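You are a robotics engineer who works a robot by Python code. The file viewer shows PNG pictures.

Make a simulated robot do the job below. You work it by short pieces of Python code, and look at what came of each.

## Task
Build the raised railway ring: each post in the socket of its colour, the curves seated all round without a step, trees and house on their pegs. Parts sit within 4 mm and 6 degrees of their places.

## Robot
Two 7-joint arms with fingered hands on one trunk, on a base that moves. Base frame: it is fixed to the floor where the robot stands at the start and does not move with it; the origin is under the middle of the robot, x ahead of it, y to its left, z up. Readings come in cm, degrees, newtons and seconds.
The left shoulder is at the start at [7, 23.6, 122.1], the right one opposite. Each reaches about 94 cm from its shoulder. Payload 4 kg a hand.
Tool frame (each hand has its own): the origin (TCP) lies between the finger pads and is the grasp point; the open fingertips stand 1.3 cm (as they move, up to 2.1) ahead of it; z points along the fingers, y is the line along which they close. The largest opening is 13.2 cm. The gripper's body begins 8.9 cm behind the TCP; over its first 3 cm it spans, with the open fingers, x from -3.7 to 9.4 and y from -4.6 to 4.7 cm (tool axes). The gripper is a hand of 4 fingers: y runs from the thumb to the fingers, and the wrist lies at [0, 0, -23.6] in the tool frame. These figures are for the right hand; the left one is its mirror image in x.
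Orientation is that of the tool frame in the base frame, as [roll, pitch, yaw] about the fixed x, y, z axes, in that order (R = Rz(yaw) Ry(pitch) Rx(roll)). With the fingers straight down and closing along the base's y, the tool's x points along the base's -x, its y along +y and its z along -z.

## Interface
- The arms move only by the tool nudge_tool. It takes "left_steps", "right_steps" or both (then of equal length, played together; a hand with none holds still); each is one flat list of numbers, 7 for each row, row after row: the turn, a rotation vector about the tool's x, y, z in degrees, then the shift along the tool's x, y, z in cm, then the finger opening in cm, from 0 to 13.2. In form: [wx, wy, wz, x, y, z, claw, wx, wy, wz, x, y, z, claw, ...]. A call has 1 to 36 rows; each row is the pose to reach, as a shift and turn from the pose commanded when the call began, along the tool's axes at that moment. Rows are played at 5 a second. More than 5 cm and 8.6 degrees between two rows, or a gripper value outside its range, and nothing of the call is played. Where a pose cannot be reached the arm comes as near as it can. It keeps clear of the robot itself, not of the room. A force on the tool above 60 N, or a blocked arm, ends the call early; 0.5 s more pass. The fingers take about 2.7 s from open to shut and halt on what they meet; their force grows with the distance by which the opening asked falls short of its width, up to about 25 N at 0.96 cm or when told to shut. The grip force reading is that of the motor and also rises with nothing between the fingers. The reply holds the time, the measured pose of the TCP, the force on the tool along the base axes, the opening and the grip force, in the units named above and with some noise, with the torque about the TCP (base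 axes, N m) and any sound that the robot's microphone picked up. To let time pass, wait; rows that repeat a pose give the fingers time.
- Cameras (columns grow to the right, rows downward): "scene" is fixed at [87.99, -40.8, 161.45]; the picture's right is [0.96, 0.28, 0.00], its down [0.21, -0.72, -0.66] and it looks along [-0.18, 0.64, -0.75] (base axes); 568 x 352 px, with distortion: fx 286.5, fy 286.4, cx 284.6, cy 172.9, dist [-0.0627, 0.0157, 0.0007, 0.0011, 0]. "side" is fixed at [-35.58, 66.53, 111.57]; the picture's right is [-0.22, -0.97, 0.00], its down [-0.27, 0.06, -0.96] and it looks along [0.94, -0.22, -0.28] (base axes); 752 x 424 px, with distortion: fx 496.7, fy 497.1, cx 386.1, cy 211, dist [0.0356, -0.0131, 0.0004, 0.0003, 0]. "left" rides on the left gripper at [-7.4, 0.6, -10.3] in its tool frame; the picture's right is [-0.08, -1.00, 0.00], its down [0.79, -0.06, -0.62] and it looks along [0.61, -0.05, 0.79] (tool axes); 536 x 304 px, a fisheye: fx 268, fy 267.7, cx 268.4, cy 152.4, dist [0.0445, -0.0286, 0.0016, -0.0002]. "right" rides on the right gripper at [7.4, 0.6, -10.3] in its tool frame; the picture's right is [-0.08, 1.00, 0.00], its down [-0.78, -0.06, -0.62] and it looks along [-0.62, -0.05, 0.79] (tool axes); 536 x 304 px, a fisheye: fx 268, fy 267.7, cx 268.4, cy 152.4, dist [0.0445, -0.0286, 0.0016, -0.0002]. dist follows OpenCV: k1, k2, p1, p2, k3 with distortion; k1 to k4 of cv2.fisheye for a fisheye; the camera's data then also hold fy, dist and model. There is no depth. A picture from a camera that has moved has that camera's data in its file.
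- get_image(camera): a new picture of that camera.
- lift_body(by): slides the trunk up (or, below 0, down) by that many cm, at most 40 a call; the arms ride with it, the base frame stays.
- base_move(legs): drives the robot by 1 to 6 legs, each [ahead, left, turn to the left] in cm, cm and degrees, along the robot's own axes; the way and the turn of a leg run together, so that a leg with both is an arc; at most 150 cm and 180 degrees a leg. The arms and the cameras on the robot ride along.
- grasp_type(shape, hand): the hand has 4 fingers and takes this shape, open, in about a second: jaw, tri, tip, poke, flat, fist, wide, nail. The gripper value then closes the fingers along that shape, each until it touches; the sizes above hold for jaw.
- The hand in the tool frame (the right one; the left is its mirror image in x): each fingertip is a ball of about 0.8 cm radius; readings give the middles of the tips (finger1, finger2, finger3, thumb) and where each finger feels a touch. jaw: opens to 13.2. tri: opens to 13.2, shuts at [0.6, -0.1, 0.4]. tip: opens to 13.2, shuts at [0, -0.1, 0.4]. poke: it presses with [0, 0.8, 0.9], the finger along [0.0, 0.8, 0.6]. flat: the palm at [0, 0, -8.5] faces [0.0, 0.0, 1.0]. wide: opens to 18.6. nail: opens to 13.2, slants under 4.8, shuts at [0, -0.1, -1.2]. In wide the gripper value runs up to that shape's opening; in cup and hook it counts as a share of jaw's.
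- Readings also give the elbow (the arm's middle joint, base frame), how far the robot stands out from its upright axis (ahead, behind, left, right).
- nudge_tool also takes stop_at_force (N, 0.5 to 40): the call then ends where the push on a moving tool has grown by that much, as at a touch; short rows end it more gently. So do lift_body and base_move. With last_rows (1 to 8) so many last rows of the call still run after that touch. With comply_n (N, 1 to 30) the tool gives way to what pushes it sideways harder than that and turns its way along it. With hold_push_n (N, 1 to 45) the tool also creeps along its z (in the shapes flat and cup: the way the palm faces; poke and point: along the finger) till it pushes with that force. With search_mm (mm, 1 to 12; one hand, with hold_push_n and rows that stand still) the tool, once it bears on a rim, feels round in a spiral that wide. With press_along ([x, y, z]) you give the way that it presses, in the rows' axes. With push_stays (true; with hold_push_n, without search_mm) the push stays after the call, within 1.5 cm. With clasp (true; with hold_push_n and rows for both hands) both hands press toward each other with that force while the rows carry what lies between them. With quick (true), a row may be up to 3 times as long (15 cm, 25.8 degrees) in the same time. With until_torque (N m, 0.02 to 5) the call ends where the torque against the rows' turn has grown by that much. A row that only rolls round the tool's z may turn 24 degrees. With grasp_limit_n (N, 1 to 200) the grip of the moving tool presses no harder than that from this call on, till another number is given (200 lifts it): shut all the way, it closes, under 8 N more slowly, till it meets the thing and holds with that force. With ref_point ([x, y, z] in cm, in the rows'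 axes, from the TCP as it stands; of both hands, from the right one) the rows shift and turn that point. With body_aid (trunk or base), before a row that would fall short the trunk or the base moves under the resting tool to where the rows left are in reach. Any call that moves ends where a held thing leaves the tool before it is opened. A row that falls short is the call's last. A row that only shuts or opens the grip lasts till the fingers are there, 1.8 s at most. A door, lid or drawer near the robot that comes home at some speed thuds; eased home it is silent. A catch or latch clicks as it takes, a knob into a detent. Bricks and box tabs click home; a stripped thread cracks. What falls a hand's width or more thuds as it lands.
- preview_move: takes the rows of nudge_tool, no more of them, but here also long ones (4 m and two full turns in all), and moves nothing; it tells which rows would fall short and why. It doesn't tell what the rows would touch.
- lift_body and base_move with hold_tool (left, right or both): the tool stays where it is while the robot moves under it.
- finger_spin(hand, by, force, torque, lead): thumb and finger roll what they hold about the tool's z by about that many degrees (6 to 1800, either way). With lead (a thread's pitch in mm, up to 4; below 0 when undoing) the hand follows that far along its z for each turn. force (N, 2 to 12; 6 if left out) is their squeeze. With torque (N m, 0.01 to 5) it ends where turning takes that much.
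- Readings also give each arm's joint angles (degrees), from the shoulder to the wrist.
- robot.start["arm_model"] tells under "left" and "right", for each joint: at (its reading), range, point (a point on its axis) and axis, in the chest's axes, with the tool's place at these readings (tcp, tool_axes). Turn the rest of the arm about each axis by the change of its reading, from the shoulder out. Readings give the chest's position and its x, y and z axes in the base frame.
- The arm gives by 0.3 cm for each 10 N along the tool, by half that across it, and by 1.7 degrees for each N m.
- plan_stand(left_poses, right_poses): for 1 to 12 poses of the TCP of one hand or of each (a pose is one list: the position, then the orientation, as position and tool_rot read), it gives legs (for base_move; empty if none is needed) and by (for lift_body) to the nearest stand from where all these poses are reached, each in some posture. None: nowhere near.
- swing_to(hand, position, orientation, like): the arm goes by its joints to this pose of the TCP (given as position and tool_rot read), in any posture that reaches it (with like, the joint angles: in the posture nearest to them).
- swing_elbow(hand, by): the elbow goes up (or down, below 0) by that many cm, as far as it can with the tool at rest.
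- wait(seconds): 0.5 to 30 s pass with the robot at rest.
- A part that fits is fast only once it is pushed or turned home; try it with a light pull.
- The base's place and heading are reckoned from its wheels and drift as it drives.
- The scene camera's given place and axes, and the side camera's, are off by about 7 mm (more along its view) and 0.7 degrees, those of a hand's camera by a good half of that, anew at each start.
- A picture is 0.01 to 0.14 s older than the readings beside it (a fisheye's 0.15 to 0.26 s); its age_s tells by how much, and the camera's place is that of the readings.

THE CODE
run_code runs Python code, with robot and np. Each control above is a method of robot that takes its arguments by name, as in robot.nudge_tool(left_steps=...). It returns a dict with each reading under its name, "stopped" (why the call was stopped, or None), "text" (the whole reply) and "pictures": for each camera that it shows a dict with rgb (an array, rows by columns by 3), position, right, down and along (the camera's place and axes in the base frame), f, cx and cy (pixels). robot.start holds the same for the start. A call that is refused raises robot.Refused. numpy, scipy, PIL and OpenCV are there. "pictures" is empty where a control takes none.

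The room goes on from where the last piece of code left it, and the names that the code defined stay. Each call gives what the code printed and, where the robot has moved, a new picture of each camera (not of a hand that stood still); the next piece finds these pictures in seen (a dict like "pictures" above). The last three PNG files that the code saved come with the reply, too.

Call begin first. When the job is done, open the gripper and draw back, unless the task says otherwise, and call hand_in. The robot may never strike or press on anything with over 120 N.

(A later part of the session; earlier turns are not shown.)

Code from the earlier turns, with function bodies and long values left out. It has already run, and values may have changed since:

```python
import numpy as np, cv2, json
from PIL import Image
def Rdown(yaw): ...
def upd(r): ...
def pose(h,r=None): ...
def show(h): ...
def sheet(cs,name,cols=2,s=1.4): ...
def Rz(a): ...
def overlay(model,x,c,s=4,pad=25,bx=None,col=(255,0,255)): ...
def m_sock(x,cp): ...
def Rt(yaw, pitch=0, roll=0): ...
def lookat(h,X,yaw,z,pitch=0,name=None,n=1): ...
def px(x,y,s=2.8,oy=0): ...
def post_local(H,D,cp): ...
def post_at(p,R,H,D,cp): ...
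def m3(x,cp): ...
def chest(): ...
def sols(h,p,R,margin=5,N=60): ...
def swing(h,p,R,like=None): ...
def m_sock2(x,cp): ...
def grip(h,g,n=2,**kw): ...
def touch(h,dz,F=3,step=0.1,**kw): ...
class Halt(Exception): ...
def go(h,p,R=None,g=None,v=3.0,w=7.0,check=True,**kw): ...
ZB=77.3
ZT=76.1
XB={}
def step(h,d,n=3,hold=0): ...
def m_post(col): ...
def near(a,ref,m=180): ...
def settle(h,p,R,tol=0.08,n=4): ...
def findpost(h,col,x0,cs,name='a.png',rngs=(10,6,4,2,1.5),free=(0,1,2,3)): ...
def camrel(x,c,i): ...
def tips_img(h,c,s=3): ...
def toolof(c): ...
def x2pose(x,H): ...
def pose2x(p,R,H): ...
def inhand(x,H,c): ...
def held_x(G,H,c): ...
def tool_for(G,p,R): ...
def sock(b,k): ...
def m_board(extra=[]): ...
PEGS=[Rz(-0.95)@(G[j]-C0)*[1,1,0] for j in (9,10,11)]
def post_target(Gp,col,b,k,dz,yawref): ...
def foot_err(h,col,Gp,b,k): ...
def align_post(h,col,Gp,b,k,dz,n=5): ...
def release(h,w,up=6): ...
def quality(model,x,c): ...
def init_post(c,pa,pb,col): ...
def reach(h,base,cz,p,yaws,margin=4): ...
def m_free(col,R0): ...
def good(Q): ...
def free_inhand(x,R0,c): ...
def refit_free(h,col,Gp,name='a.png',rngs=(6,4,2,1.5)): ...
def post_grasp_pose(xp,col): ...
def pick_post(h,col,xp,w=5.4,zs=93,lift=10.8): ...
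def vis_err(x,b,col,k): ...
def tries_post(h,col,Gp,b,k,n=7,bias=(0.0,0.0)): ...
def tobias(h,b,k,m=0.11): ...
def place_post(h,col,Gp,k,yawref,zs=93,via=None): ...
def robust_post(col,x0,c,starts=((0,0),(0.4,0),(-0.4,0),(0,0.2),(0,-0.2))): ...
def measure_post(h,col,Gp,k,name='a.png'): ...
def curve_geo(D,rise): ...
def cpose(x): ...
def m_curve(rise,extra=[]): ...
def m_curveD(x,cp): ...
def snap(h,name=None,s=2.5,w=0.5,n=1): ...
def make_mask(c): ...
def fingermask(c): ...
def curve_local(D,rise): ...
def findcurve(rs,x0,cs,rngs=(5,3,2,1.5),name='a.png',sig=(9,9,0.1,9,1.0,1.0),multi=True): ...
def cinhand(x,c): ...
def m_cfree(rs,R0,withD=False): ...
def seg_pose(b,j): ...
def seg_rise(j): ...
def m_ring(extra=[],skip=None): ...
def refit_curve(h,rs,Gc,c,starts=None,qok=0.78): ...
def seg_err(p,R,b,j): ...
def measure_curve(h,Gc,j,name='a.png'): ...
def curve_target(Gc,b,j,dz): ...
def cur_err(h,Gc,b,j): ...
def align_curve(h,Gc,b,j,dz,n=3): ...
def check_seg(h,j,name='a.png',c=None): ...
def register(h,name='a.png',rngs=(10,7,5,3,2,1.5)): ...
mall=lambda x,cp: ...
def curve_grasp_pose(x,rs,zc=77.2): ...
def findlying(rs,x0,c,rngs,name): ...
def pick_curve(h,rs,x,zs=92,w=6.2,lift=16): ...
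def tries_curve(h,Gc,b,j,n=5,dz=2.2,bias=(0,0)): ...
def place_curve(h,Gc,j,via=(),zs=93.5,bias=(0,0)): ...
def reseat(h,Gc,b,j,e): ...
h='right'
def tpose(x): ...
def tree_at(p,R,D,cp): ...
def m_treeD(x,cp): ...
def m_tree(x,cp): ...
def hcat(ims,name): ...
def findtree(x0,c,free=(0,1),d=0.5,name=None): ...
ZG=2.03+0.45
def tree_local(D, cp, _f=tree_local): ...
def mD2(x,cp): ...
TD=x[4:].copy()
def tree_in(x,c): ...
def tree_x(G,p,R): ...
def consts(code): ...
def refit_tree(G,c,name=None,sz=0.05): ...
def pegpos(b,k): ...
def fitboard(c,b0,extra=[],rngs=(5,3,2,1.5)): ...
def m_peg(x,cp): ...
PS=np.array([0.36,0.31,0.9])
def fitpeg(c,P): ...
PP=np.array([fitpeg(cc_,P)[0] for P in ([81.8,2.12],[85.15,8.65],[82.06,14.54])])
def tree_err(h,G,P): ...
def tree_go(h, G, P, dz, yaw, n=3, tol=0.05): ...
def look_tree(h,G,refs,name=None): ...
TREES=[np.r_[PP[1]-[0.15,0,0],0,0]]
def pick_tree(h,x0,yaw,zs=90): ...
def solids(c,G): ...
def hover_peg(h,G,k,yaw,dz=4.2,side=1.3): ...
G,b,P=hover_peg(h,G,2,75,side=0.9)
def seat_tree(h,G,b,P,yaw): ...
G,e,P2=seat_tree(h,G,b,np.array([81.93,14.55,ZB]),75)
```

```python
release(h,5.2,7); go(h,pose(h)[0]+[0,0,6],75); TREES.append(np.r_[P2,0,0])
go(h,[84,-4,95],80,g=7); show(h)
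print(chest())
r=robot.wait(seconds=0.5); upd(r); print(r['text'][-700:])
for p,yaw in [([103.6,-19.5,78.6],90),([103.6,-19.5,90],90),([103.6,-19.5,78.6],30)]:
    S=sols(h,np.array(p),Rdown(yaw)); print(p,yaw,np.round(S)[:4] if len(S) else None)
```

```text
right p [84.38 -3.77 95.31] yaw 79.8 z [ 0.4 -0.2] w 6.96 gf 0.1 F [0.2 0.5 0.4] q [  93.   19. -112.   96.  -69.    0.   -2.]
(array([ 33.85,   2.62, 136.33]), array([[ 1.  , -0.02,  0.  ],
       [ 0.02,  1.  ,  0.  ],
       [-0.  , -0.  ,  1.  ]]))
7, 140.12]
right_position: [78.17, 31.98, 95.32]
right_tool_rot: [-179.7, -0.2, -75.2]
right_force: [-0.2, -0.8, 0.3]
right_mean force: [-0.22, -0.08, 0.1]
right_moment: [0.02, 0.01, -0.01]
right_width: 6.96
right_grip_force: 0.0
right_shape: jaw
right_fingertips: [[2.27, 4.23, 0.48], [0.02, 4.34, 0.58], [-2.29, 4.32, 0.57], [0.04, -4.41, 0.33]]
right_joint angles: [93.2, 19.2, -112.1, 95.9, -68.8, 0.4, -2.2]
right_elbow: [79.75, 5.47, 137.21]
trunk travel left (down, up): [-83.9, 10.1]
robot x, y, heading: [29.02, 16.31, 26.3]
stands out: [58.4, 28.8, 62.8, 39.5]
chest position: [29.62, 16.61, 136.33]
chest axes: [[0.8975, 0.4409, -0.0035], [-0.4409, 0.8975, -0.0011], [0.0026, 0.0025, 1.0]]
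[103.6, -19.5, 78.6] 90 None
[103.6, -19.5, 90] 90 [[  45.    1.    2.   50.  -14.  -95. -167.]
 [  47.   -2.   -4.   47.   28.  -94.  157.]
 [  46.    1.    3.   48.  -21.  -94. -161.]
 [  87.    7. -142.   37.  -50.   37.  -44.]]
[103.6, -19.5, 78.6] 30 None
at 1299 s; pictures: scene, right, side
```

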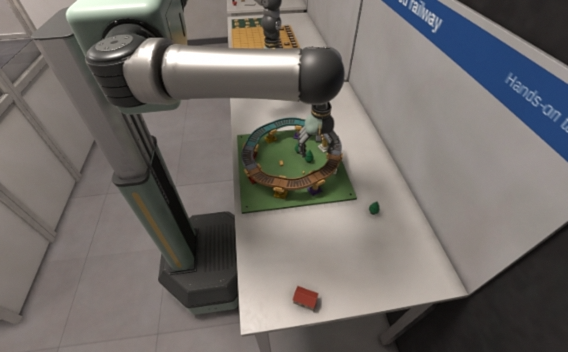

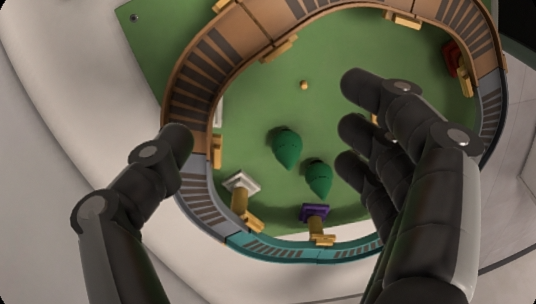

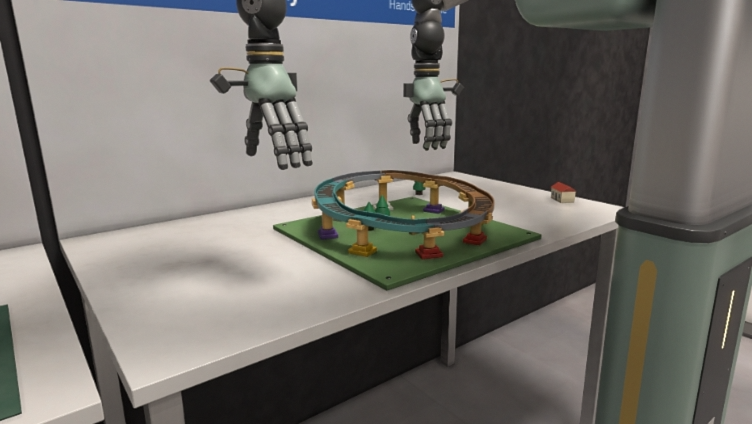

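```python
go('left',[78,44,100],95)
go(h,[92,-14,94],85)
r=robot.lift_body(by=-8,hold_tool='right'); upd(r); show('left'); show(h); print(chest()[0])
for p,yaw in [([103.6,-19.5,78.6],90),([103.6,-19.5,90],90)]:
    S=sols(h,np.array(p),Rdown(yaw)); S=S[(S[:,2]<-90)] if len(S) else S; print(p,yaw,np.round(S)[:4] if len(S) else None)
```

```text
left p [77.94 43.82 91.95] yaw 94.8 z [-0.   0.1] w 13.22 gf 0.0 F [ 0.8 -0.2 -0.5] q [ 115.   67. -129.  111.  -72.    3.  -46.]
right p [ 91.94 -14.2   93.91] yaw 85.2 z [-0.4 -0.1] w 6.96 gf 0.0 F [-0.1 -0.2  0.5] q [ 104.   28. -116.   88.  -71.   13.  -25.]
[ 33.76   2.61 127.35]
[103.6, -19.5, 78.6] 90 [[  82.    4. -142.   28.  -51.   39.  -47.]
 [  75.   -2. -142.    9.  -58.   45.  -57.]
 [  75.   -2. -142.    9.  -58.   45.  -57.]
 [  78.    1. -139.   17.  -57.   40.  -55.]]
[103.6, -19.5, 90] 90 [[  99.   11. -140.   48.  -56.   37.  -44.]
 [  89.   11. -109.   30.  -79.   16.  -68.]
 [  89.   11. -109.   30.  -79.   16.  -68.]
 [  93.   12. -123.   39.  -71.   27.  -58.]]
at 1304 s; pictures: scene, right, left, side
```

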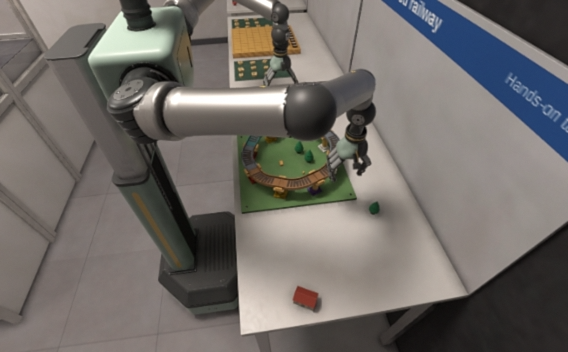

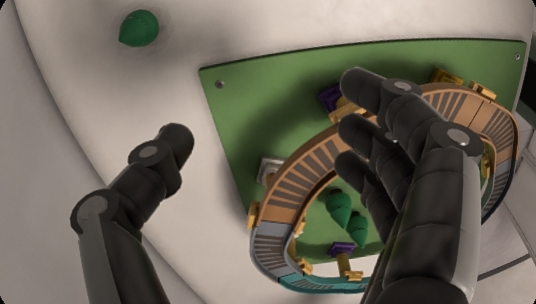

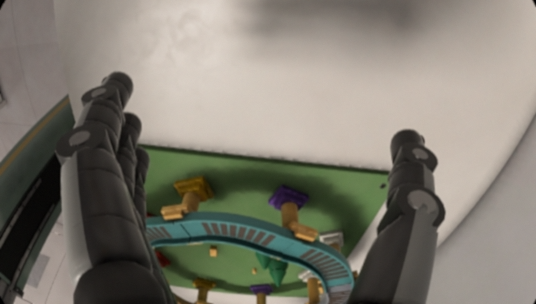

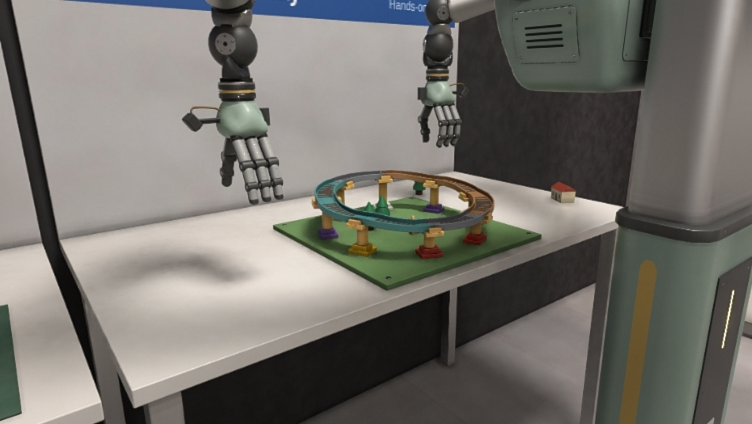

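```python
r=robot.base_move(legs=[[4,0,0]]); upd(r); print(r['stopped']); show(h); print(chest()[0])
c=snap(h); x=findtree(np.array([103.7,-19.4,ZT,0,0]),c,d=0.7)
G=pick_tree(h,x,90,zs=90)
```

```text
None
right p [ 96.05 -13.96  93.72] yaw 85.2 z [-0.5 -0.1] w 6.96 gf 0.1 F [0.3 0.1 0.1] q [ 104.   28. -116.   88.  -71.   13.  -25.]
[ 38.05   2.77 127.35]
tree (43, 0.74) [103.69 -18.55  76.1    0.     0.  ]
tree (55, 0.84) [103.86 -18.72  76.1    0.     0.  ]
tree (87, 0.87) [103.74 -18.61  76.1    0.     0.  ]
tree (128, 0.89) [103.74 -18.94  76.1    0.     0.  ]
before [0.36 0.18 2.39]
tree (125, 0.94) [103.7  -18.79  76.1    0.     0.  ]
before [-0.12  0.    2.54]
right p [103.77 -18.99  78.59] yaw 90.1 z [ 0.1 -0.2] w 2.45 gf 6.8 F [-0.5 -0.3  0.9] q [  86.   17. -124.   52.  -58.   17.  -48.]
[[2.35, 0.63, 0.56], [-0.06, 2.46, 0.48], [-2.32, 1.23, 0.51], [0.02, -2.71, 0.29]] [[1.71, 0.37, 0.52], [-0.04, 1.82, 0.49], [-1.8, 0.93, 0.55], [-0.11, -1.95, 0.29]]
in hand (74, 0.85) [0.01 0.04 2.31] [1.6 0.8]
right p [103.66 -18.91  81.23] yaw 90.0 z [-0.1  0.1] w 2.45 gf 6.8 F [ 0.9  0.7 -0.5] q [  89.   19. -123.   55.  -60.   17.  -47.]
at 1320 s; pictures: scene, right, left, side, a.png, b.png
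```

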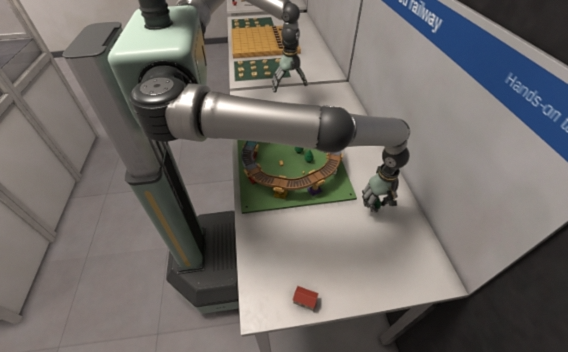

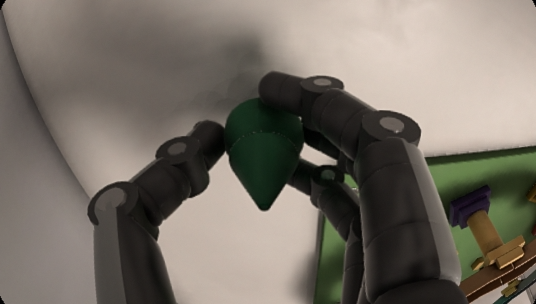

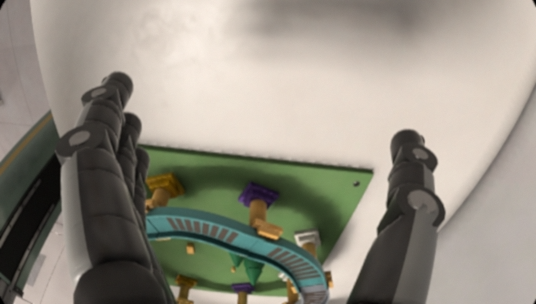

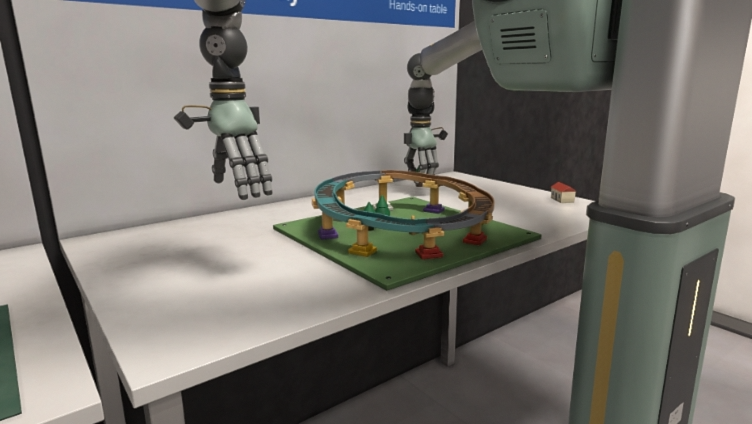

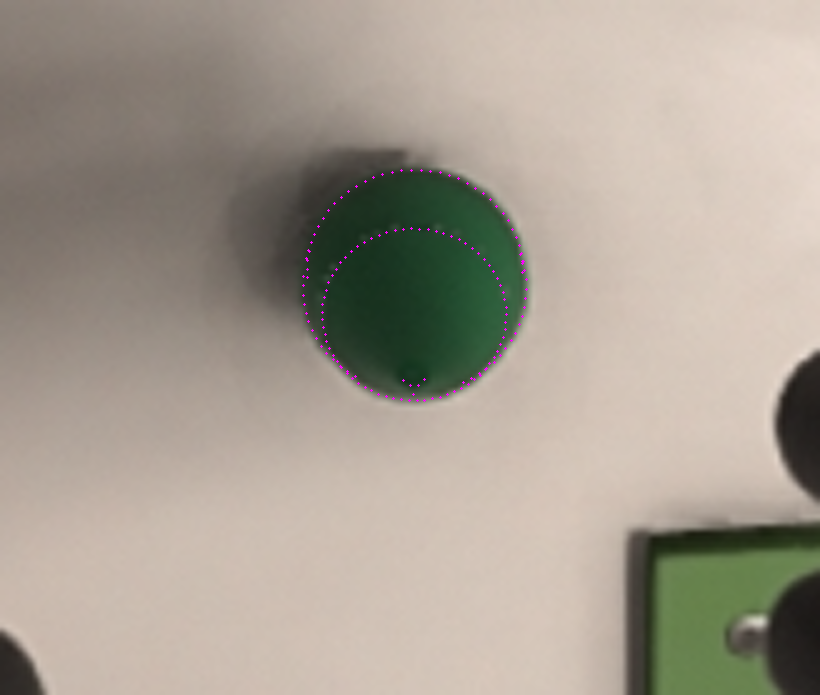

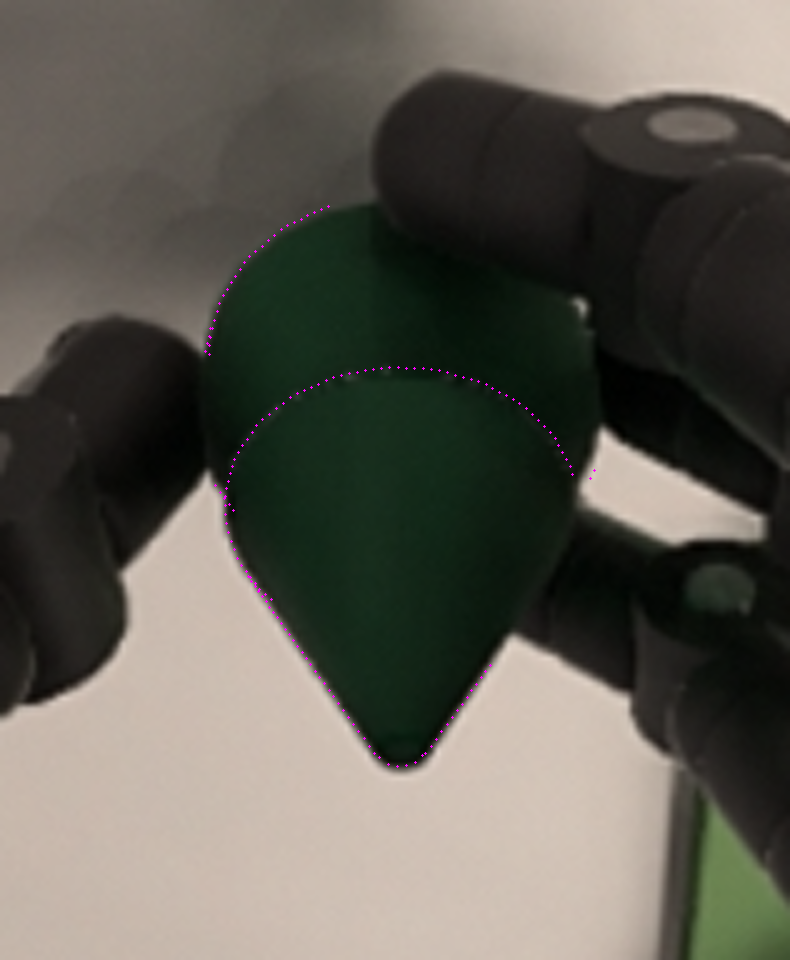

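```python
go(h,[103,-19,90],90); go(h,[97,-16,94],92)
r=robot.base_move(legs=[[-4,0,0]]); upd(r)
r=robot.lift_body(by=7,hold_tool='right'); upd(r); show(h); show('left'); print(chest()[0])
go(h,[82,-4,95],100)
c=snap(h,n=2); b=fitboard(c,XB[h],extra=solids(c,G),rngs=(8,5,3,2,1.5)); XB[h][:4]=b; XB[h][2]=ZB
G=(np.array([-0.04,-0.08,2.40]),np.array([0,0.01,-1.]))
G,b,P=hover_peg(h,G,0,105,side=1.2)
```

```text
right p [ 92.76 -15.97  94.23] yaw 91.9 z [ 0.1 -0.1] w 2.36 gf 6.9 F [-0.   0.7  0.1] q [  98.   28. -120.   83.  -64.   10.  -35.]
left p [77.97 43.96 98.81] yaw 94.8 z [0. 0.] w 13.22 gf 0.0 F [-1.3 -0.6  0.2] q [ 114.   67. -128.  111.  -72.    3.  -46.]
[ 34.03   2.53 134.34]
board (2183, 0.91) [77.44  8.29 77.29  0.89]
in hand (75, 0.88) [0.03 0.02 2.31] [ 1.7 -0.3]
board (1591, 0.72) [77.56  8.38 77.3   1.08]
peg [81.69  2.1  77.3 ] (22, 0.59) rel [ 4.01 -6.35 -0.  ] [ 3.96 -6.55  0.  ]
right p [80.28  1.58 83.9 ] yaw 104.8 z [0.2 0.1] w 2.35 gf 6.5 F [-0.2 -0.2 -0.7] q [  85.    9. -120.   90.  -59.   -5.  -22.]
at 1332 s; pictures: scene, right, left, side, a.png, b.png
```

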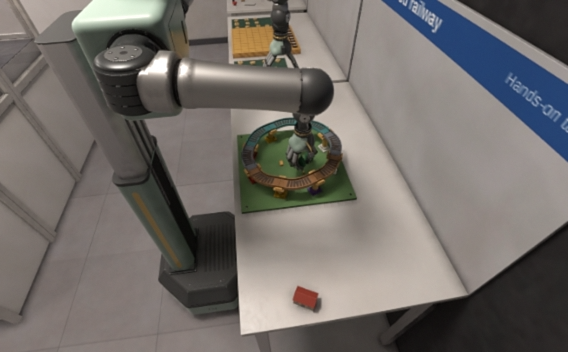

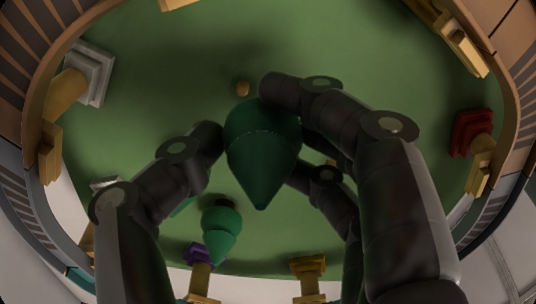

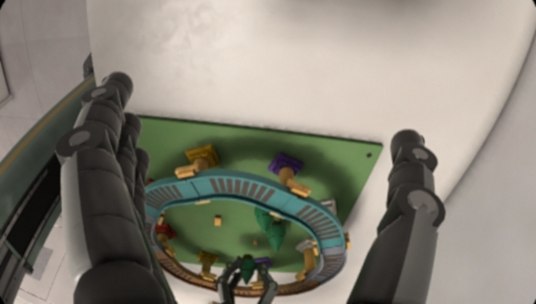

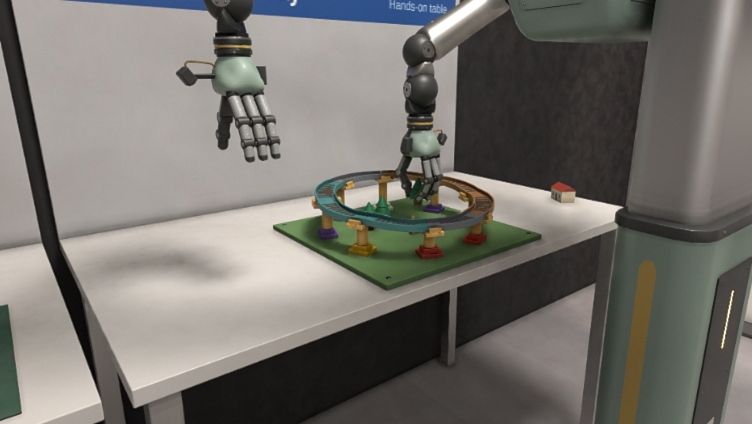

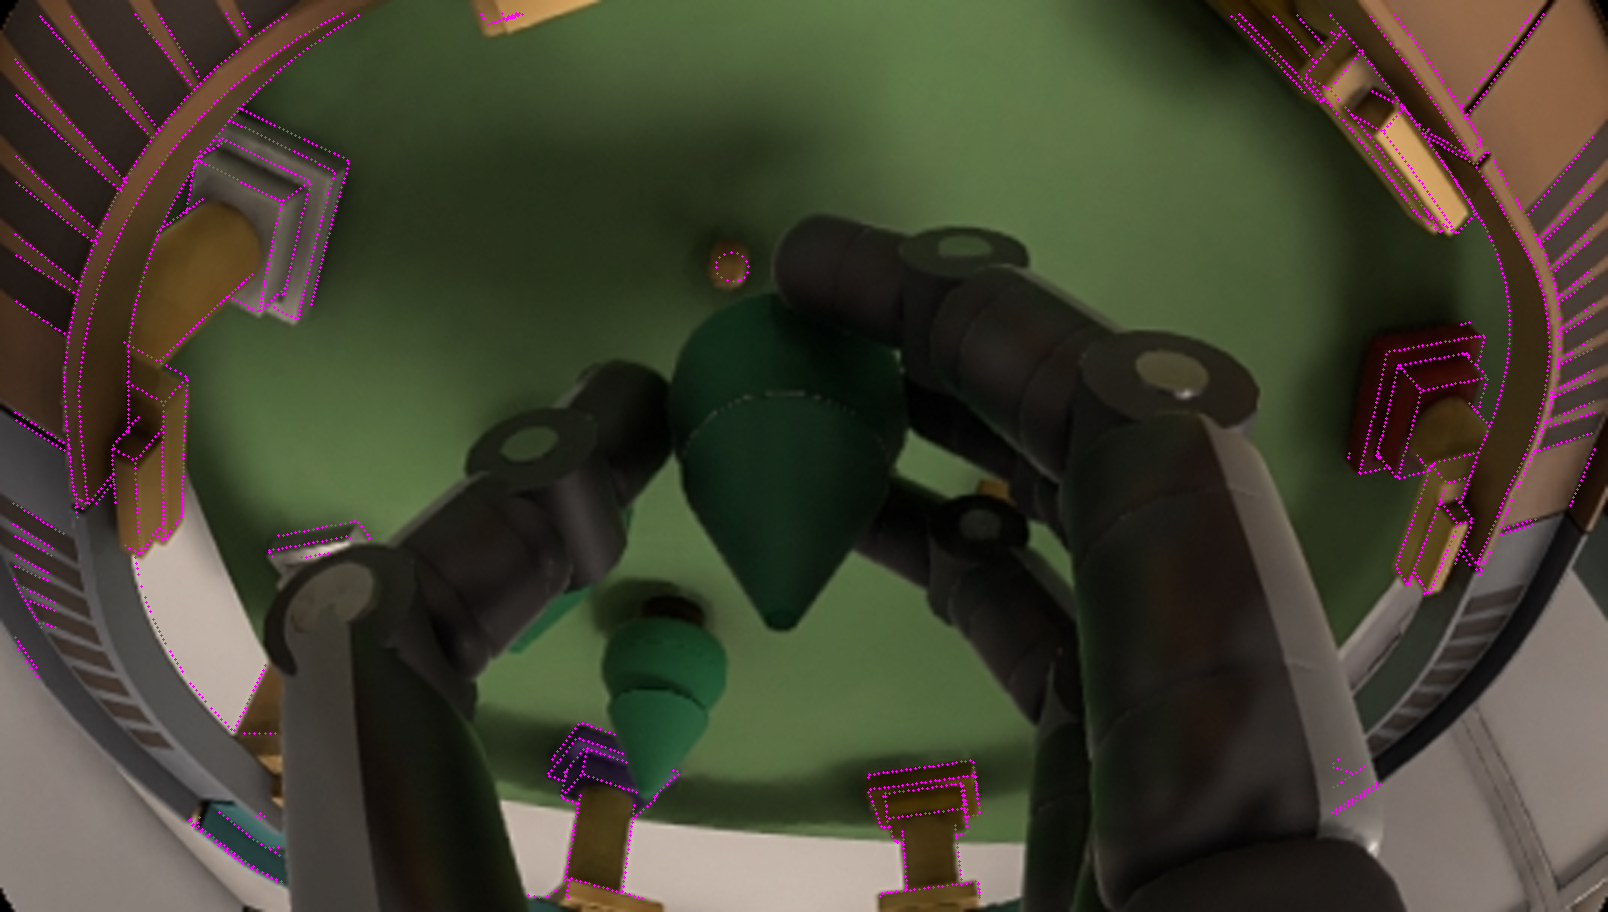

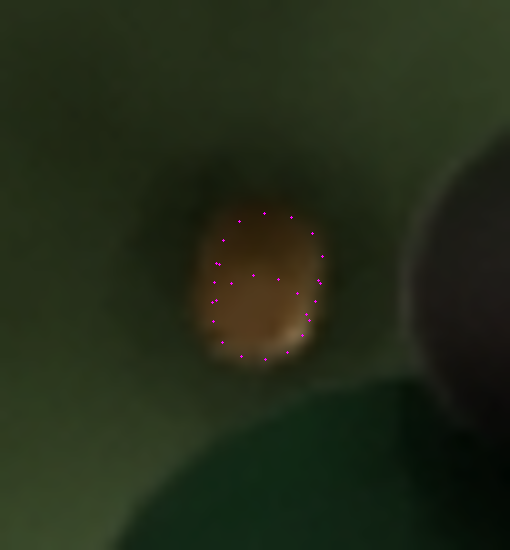

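```python
G=(np.array([-0.08,-0.08,2.46]),np.array([0,0.0,-1.]))
G,x=refit_tree(G,snap(h,n=2),'b.png',0.003)
G,e,P2=seat_tree(h,G,b,np.array([81.72,2.07,ZB]),105)
```

```text
in hand (75, 0.81) [-0.12 -0.02  2.46] [ 2.3 -0.3]
foot [ 0.04 -0.17  1.77]
in hand (74, 0.72) [-0.05 -0.02  2.46] [ 1.5 -0.3]
board (1214, 0.72) [77.54  8.42 77.22  1.35]
vis err [-0.03 -0.2   1.74] [-1.  -0.1] peg drift [0.01 0.06 0.  ]
in hand (74, 0.74) [-0.05 -0.02  2.46] [ 1.5 -0.3]
board (1198, 0.72) [77.53  8.44 77.25  1.34]
vis err [-0.04 -0.06  1.55] [-1. -0.] peg drift [0.   0.08 0.  ]
STOPPED: stopped in row 8 (right hand): the force on the tool changed by as much as was asked; the commanded pose now lies on the row's line, as far along as the tool got
right p [81.75  2.19 80.73] yaw 105.2 z [ 0.7 -2.3] w 2.38 gf 8.1 F [0.2 0.4 0.3] q [  82.    4. -122.   81.  -59.   -4.  -25.]
in hand (75, 0.73) [-0.01 -0.04  2.46] [0.2 1.7]
board (1073, 0.72) [77.58  8.45 77.23  1.39]
vis err [ 0.08 -0.06  1.05] [-1.7 -2.3] peg drift [0.06 0.1  0.  ]
at 1340 s; pictures: scene, right, side, b.png, a.png
```

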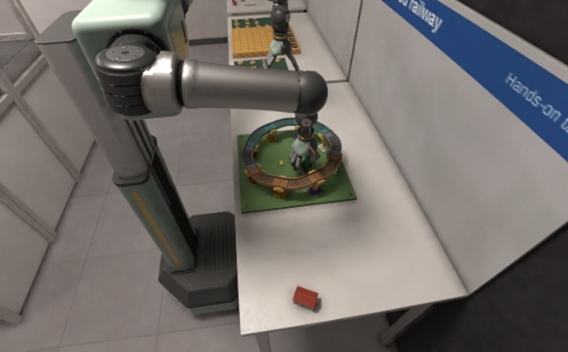

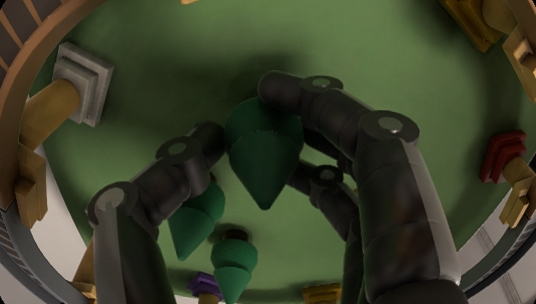

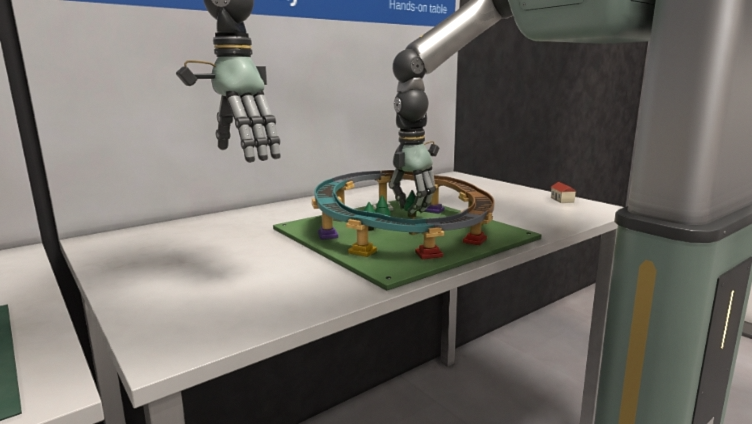

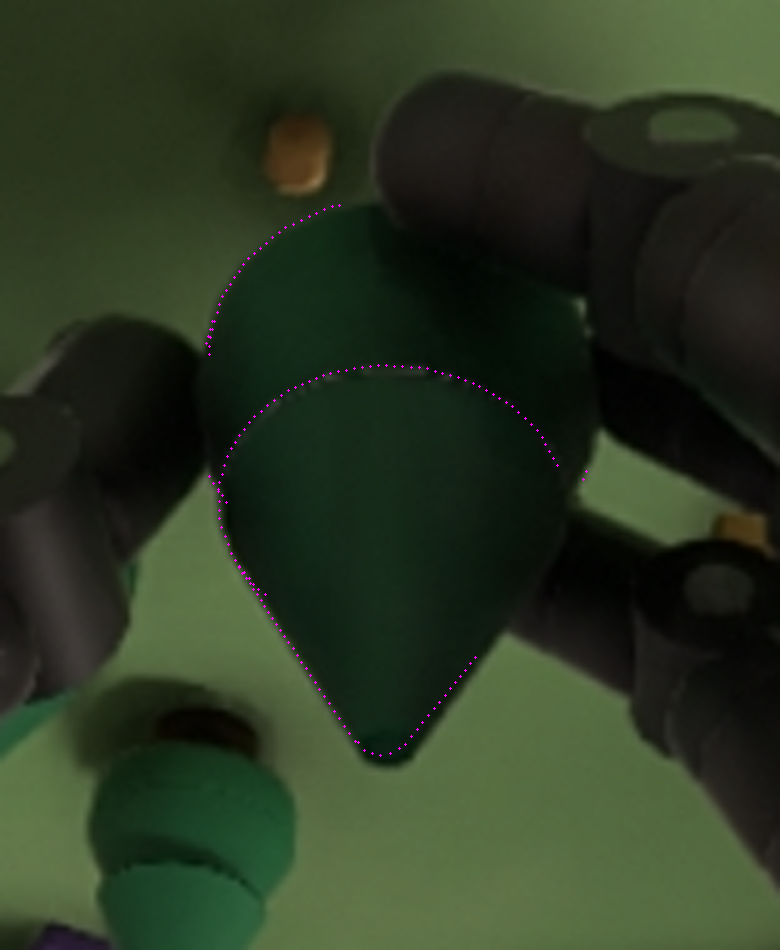

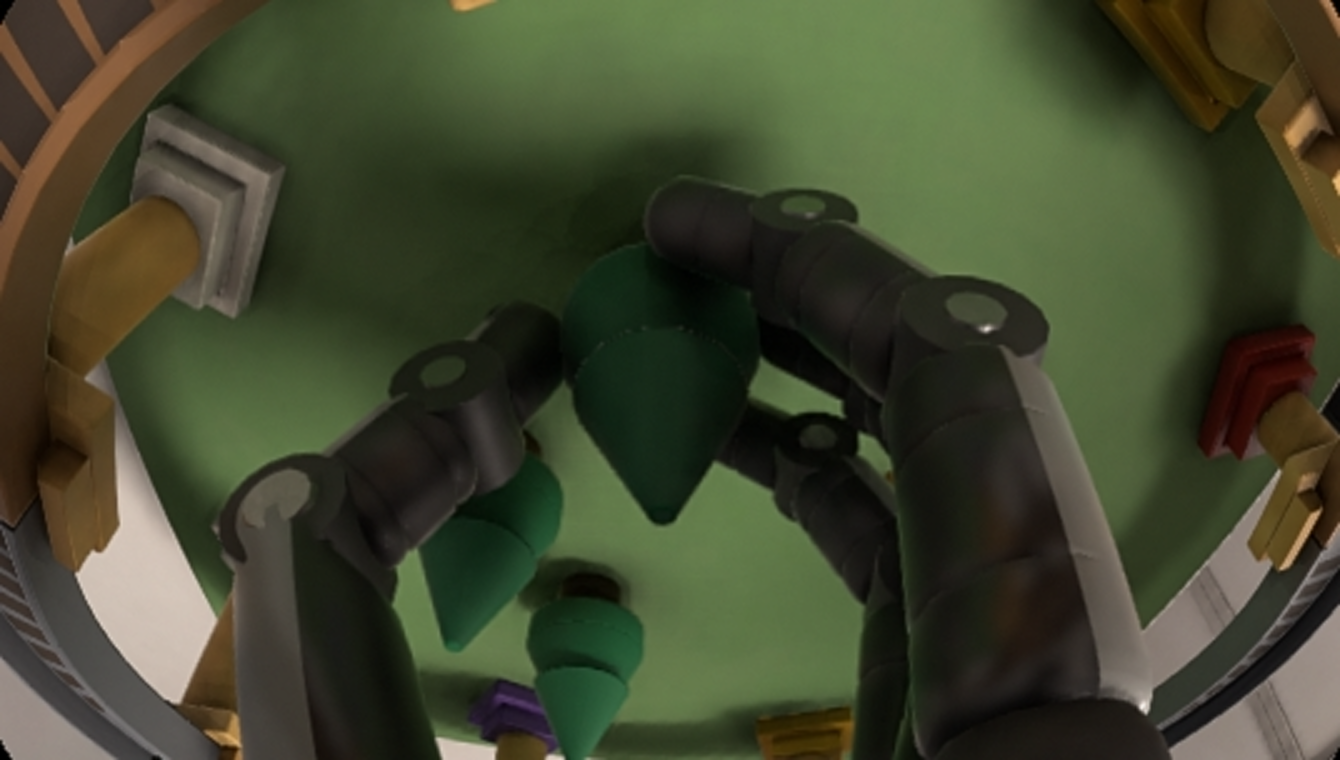

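```python
rel0=Rz(-b[3])@(np.array([81.72,2.07,ZB])-b[:3])
def look_t(h,G,b,rel,sz=0.003,name=None):
    c=snap(h,n=2); G2,x=refit_tree(G,c,name,sz)
    b2=fitboard(c,b,extra=solids(c,G2)); P2=b2[:3]+Rz(b2[3])@rel; P2[2]=ZB
    e=x[:3]-P2; print('vis err',e.round(2),x[3:].round(1)); return G2,e,P2,c
step(h,[0,0,0.5],3)
G=(np.array([0.03,0.0,2.33]),G[1])
G,e,P2,c=look_t(h,G,b,rel0,0.02,'b.png'); show(h)
step(h,[-e[0]-0.03,-e[1],0],3)
G,e,P2,c=look_t(h,G,b,rel0); show(h)
```

```text
in hand (74, 0.81) [0.04 0.03 2.3 ] [1.8 1.1]
board (1173, 0.71) [77.61  8.38 77.21  1.32]
vis err [-0.09  0.    1.74] [-0.3 -1.3]
right p [81.65  2.19 81.31] yaw 105.2 z [ 0.7 -2.3] w 2.39 gf 8.0 F [ 0.2  0.7 -0.6] q [  83.    4. -122.   82.  -59.   -4.  -25.]
in hand (75, 0.8) [0.03 0.04 2.3 ] [1.8 1.1]
board (1130, 0.72) [77.58  8.37 77.22  1.31]
vis err [-0.05 -0.04  1.66] [-0.3 -1.2]
right p [81.59  2.19 81.26] yaw 105.2 z [ 0.7 -2.3] w 2.39 gf 7.8 F [-0.  -1.   0.2] q [  82.    4. -122.   82.  -59.   -4.  -25.]
at 1343 s; pictures: scene, right, side, b.png
```

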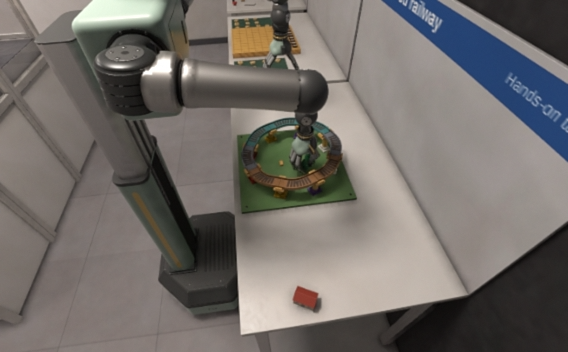

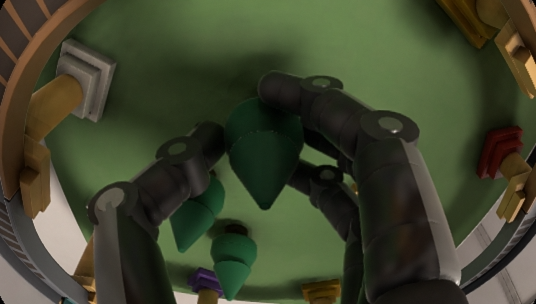

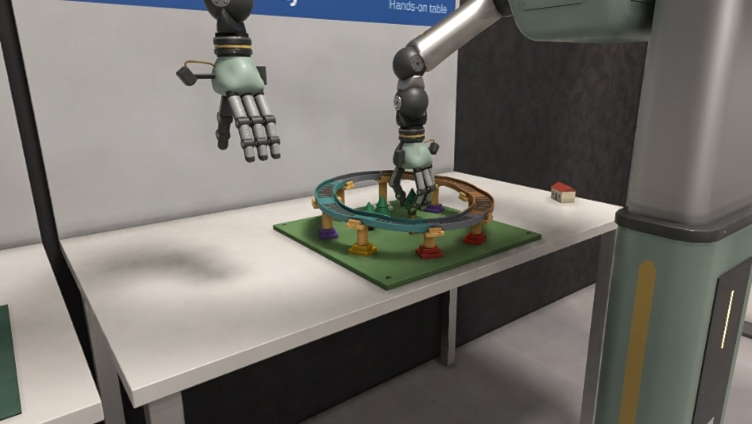

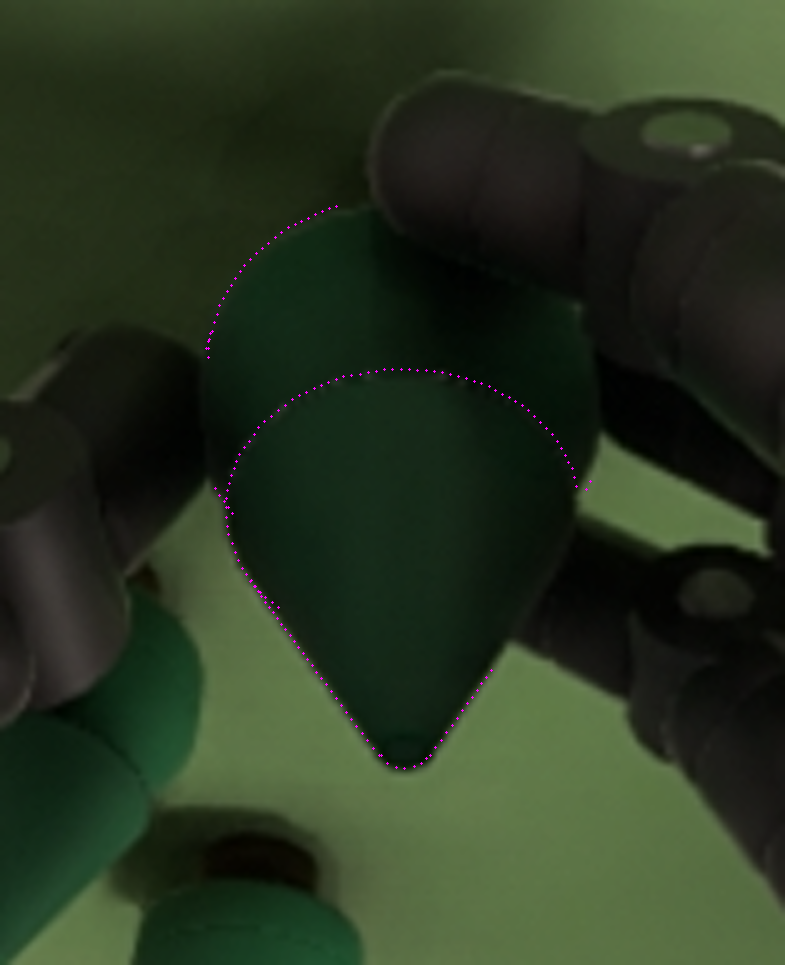

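```python
r=touch(h,e[2]+0.3,2.2,0.08); show(h)
G,e,P2,c=look_t(h,G,b,rel0,0.02,'b.png')
```

```text
STOPPED: stopped in row 9 (right hand): the force on the tool changed by as much as was asked; the commanded pose now lies on the row's line, as far along as the tool got
right p [81.72  2.08 80.76] yaw 105.2 z [ 0.6 -2.3] w 2.4 gf 9.6 F [0.2 0.6 0.2] q [  82.    4. -122.   81.  -59.   -4.  -25.]
in hand (76, 0.86) [0.05 0.02 2.3 ] [1.2 0.4]
board (1057, 0.7) [77.57  8.51 77.18  1.3 ]
vis err [ 0.06 -0.09  1.15] [-0.9 -0.8]
at 1346 s; pictures: scene, right, side, b.png
```

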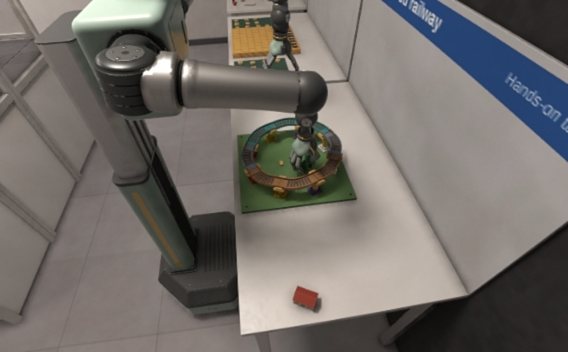

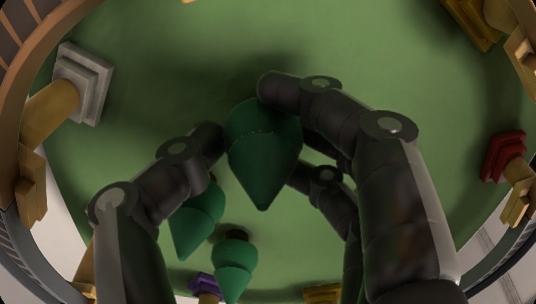

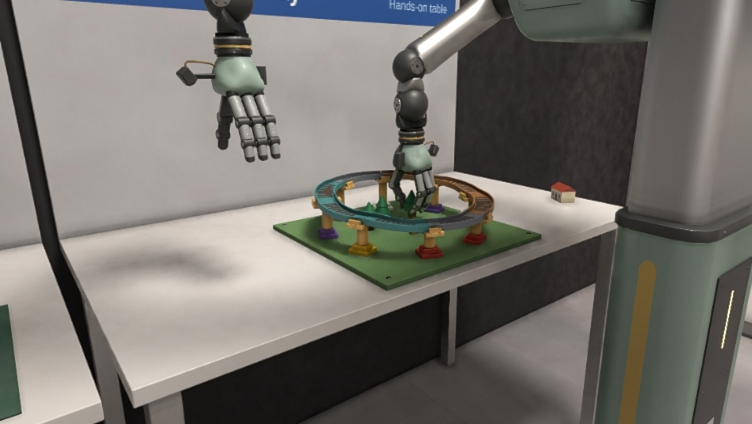

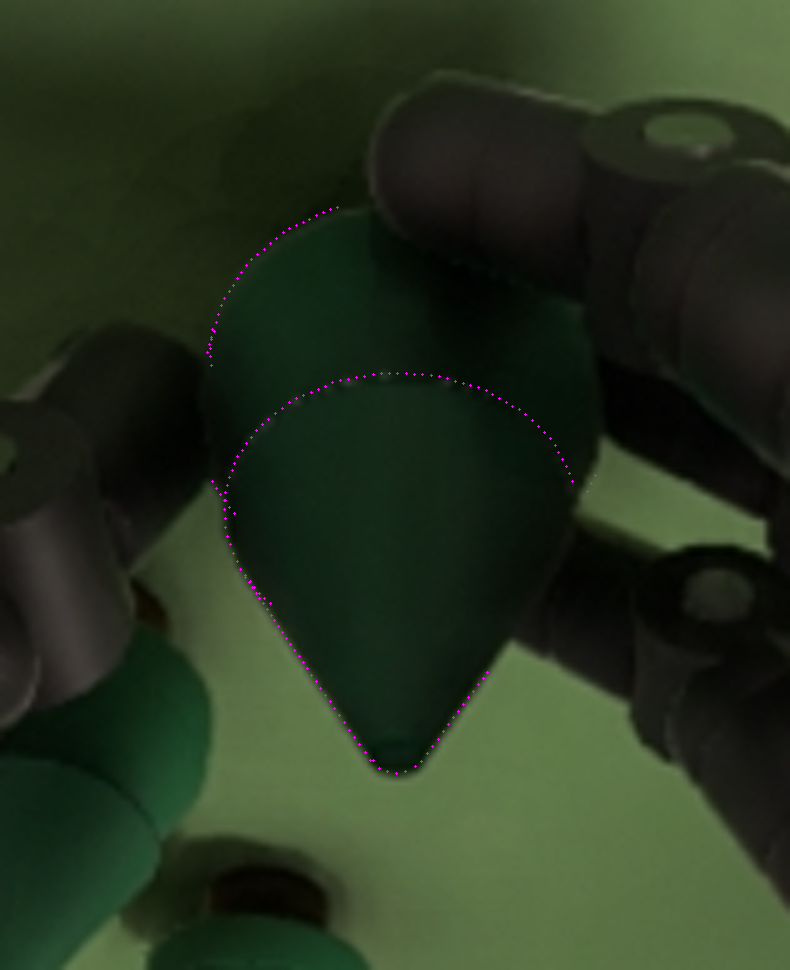

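```python
for i,d in enumerate([(-0.10,0.14)]):
    step(h,[d[0],d[1],0.5],3); show(h)
    r=touch(h,1.95,2.2,0.08); show(h)
    G,e,P2,c=look_t(h,G,b,rel0,0.02,'b.png')
```

```text
right p [81.74  2.23 81.33] yaw 105.2 z [ 0.7 -2.3] w 2.43 gf 7.1 F [ 0.9 -0.1  0.8] q [  82.    4. -122.   82.  -59.   -4.  -25.]
STOPPED: stopped in row 9 (right hand): the force on the tool changed by as much as was asked; the commanded pose now lies on the row's line, as far along as the tool got
right p [81.71  2.18 80.81] yaw 105.2 z [ 0.7 -2.3] w 2.42 gf 8.2 F [-0.3 -0.4  0.4] q [  82.    4. -122.   81.  -59.   -4.  -25.]
in hand (76, 0.84) [0.05 0.04 2.3 ] [1.  0.2]
board (1038, 0.72) [77.63  8.48 77.23  1.35]
vis err [-0.03  0.02  1.19] [-1.2 -0.7]
at 1350 s; pictures: scene, side, b.png
```

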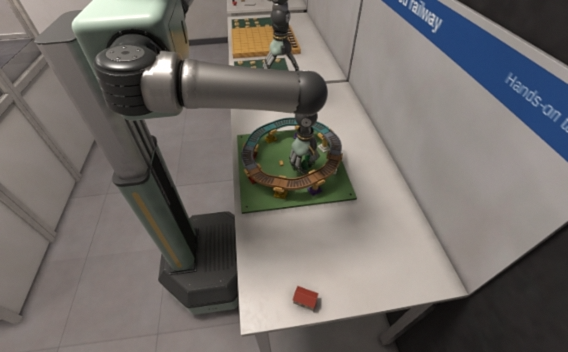

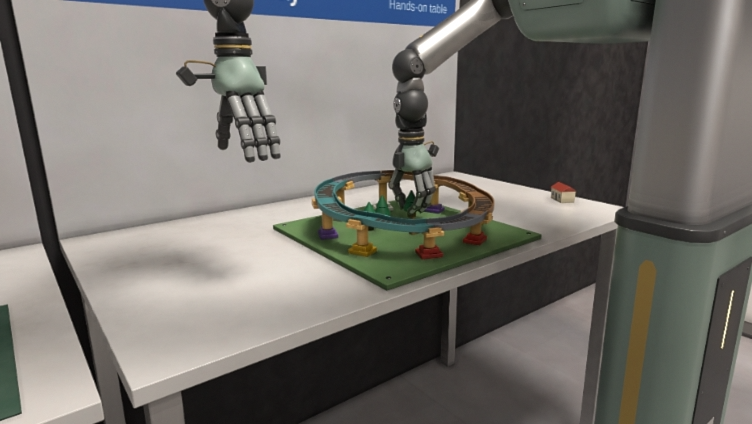

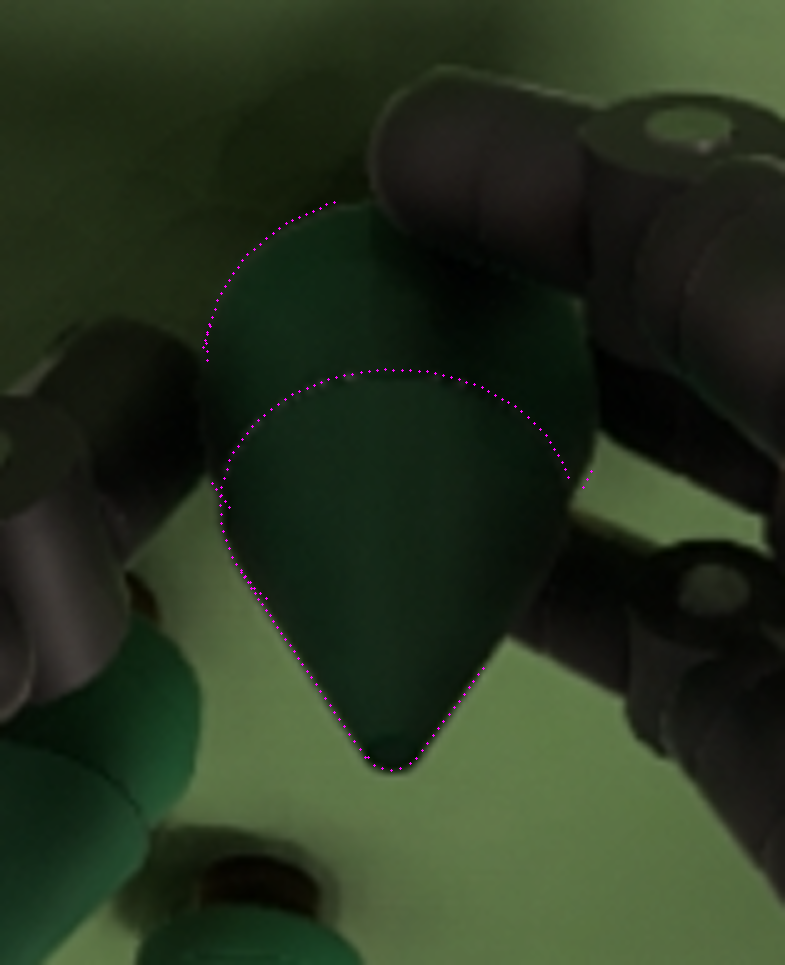

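```python
step(h,[0.03,-0.25,0.5],3); show(h)
r=touch(h,1.95,2.2,0.08); show(h)
G,e,P2,c=look_t(h,G,b,rel0,0.02,'b.png')
```

```text
right p [81.78  1.93 81.16] yaw 105.2 z [ 0.7 -2.3] w 2.41 gf 8.4 F [-0.2  0.5  1. ] q [  82.    4. -122.   82.  -59.   -4.  -25.]
STOPPED: stopped in row 19 (right hand): the force on the tool changed by as much as was asked; the commanded pose now lies on the row's line, as far along as the tool got
right p [81.63  2.04 79.95] yaw 105.3 z [ 0.8 -2.3] w 2.37 gf 10.3 F [ 0.  -1.1 -0.7] q [  81.    4. -122.   80.  -58.   -5.  -26.]
in hand (73, 0.89) [0.08 0.07 2.3 ] [0.8 0.4]
board (986, 0.7) [77.58  8.44 77.2   1.41]
vis err [-0.03 -0.26  0.34] [-1.5 -0.9]
at 1356 s; pictures: scene, right, side, b.png
```

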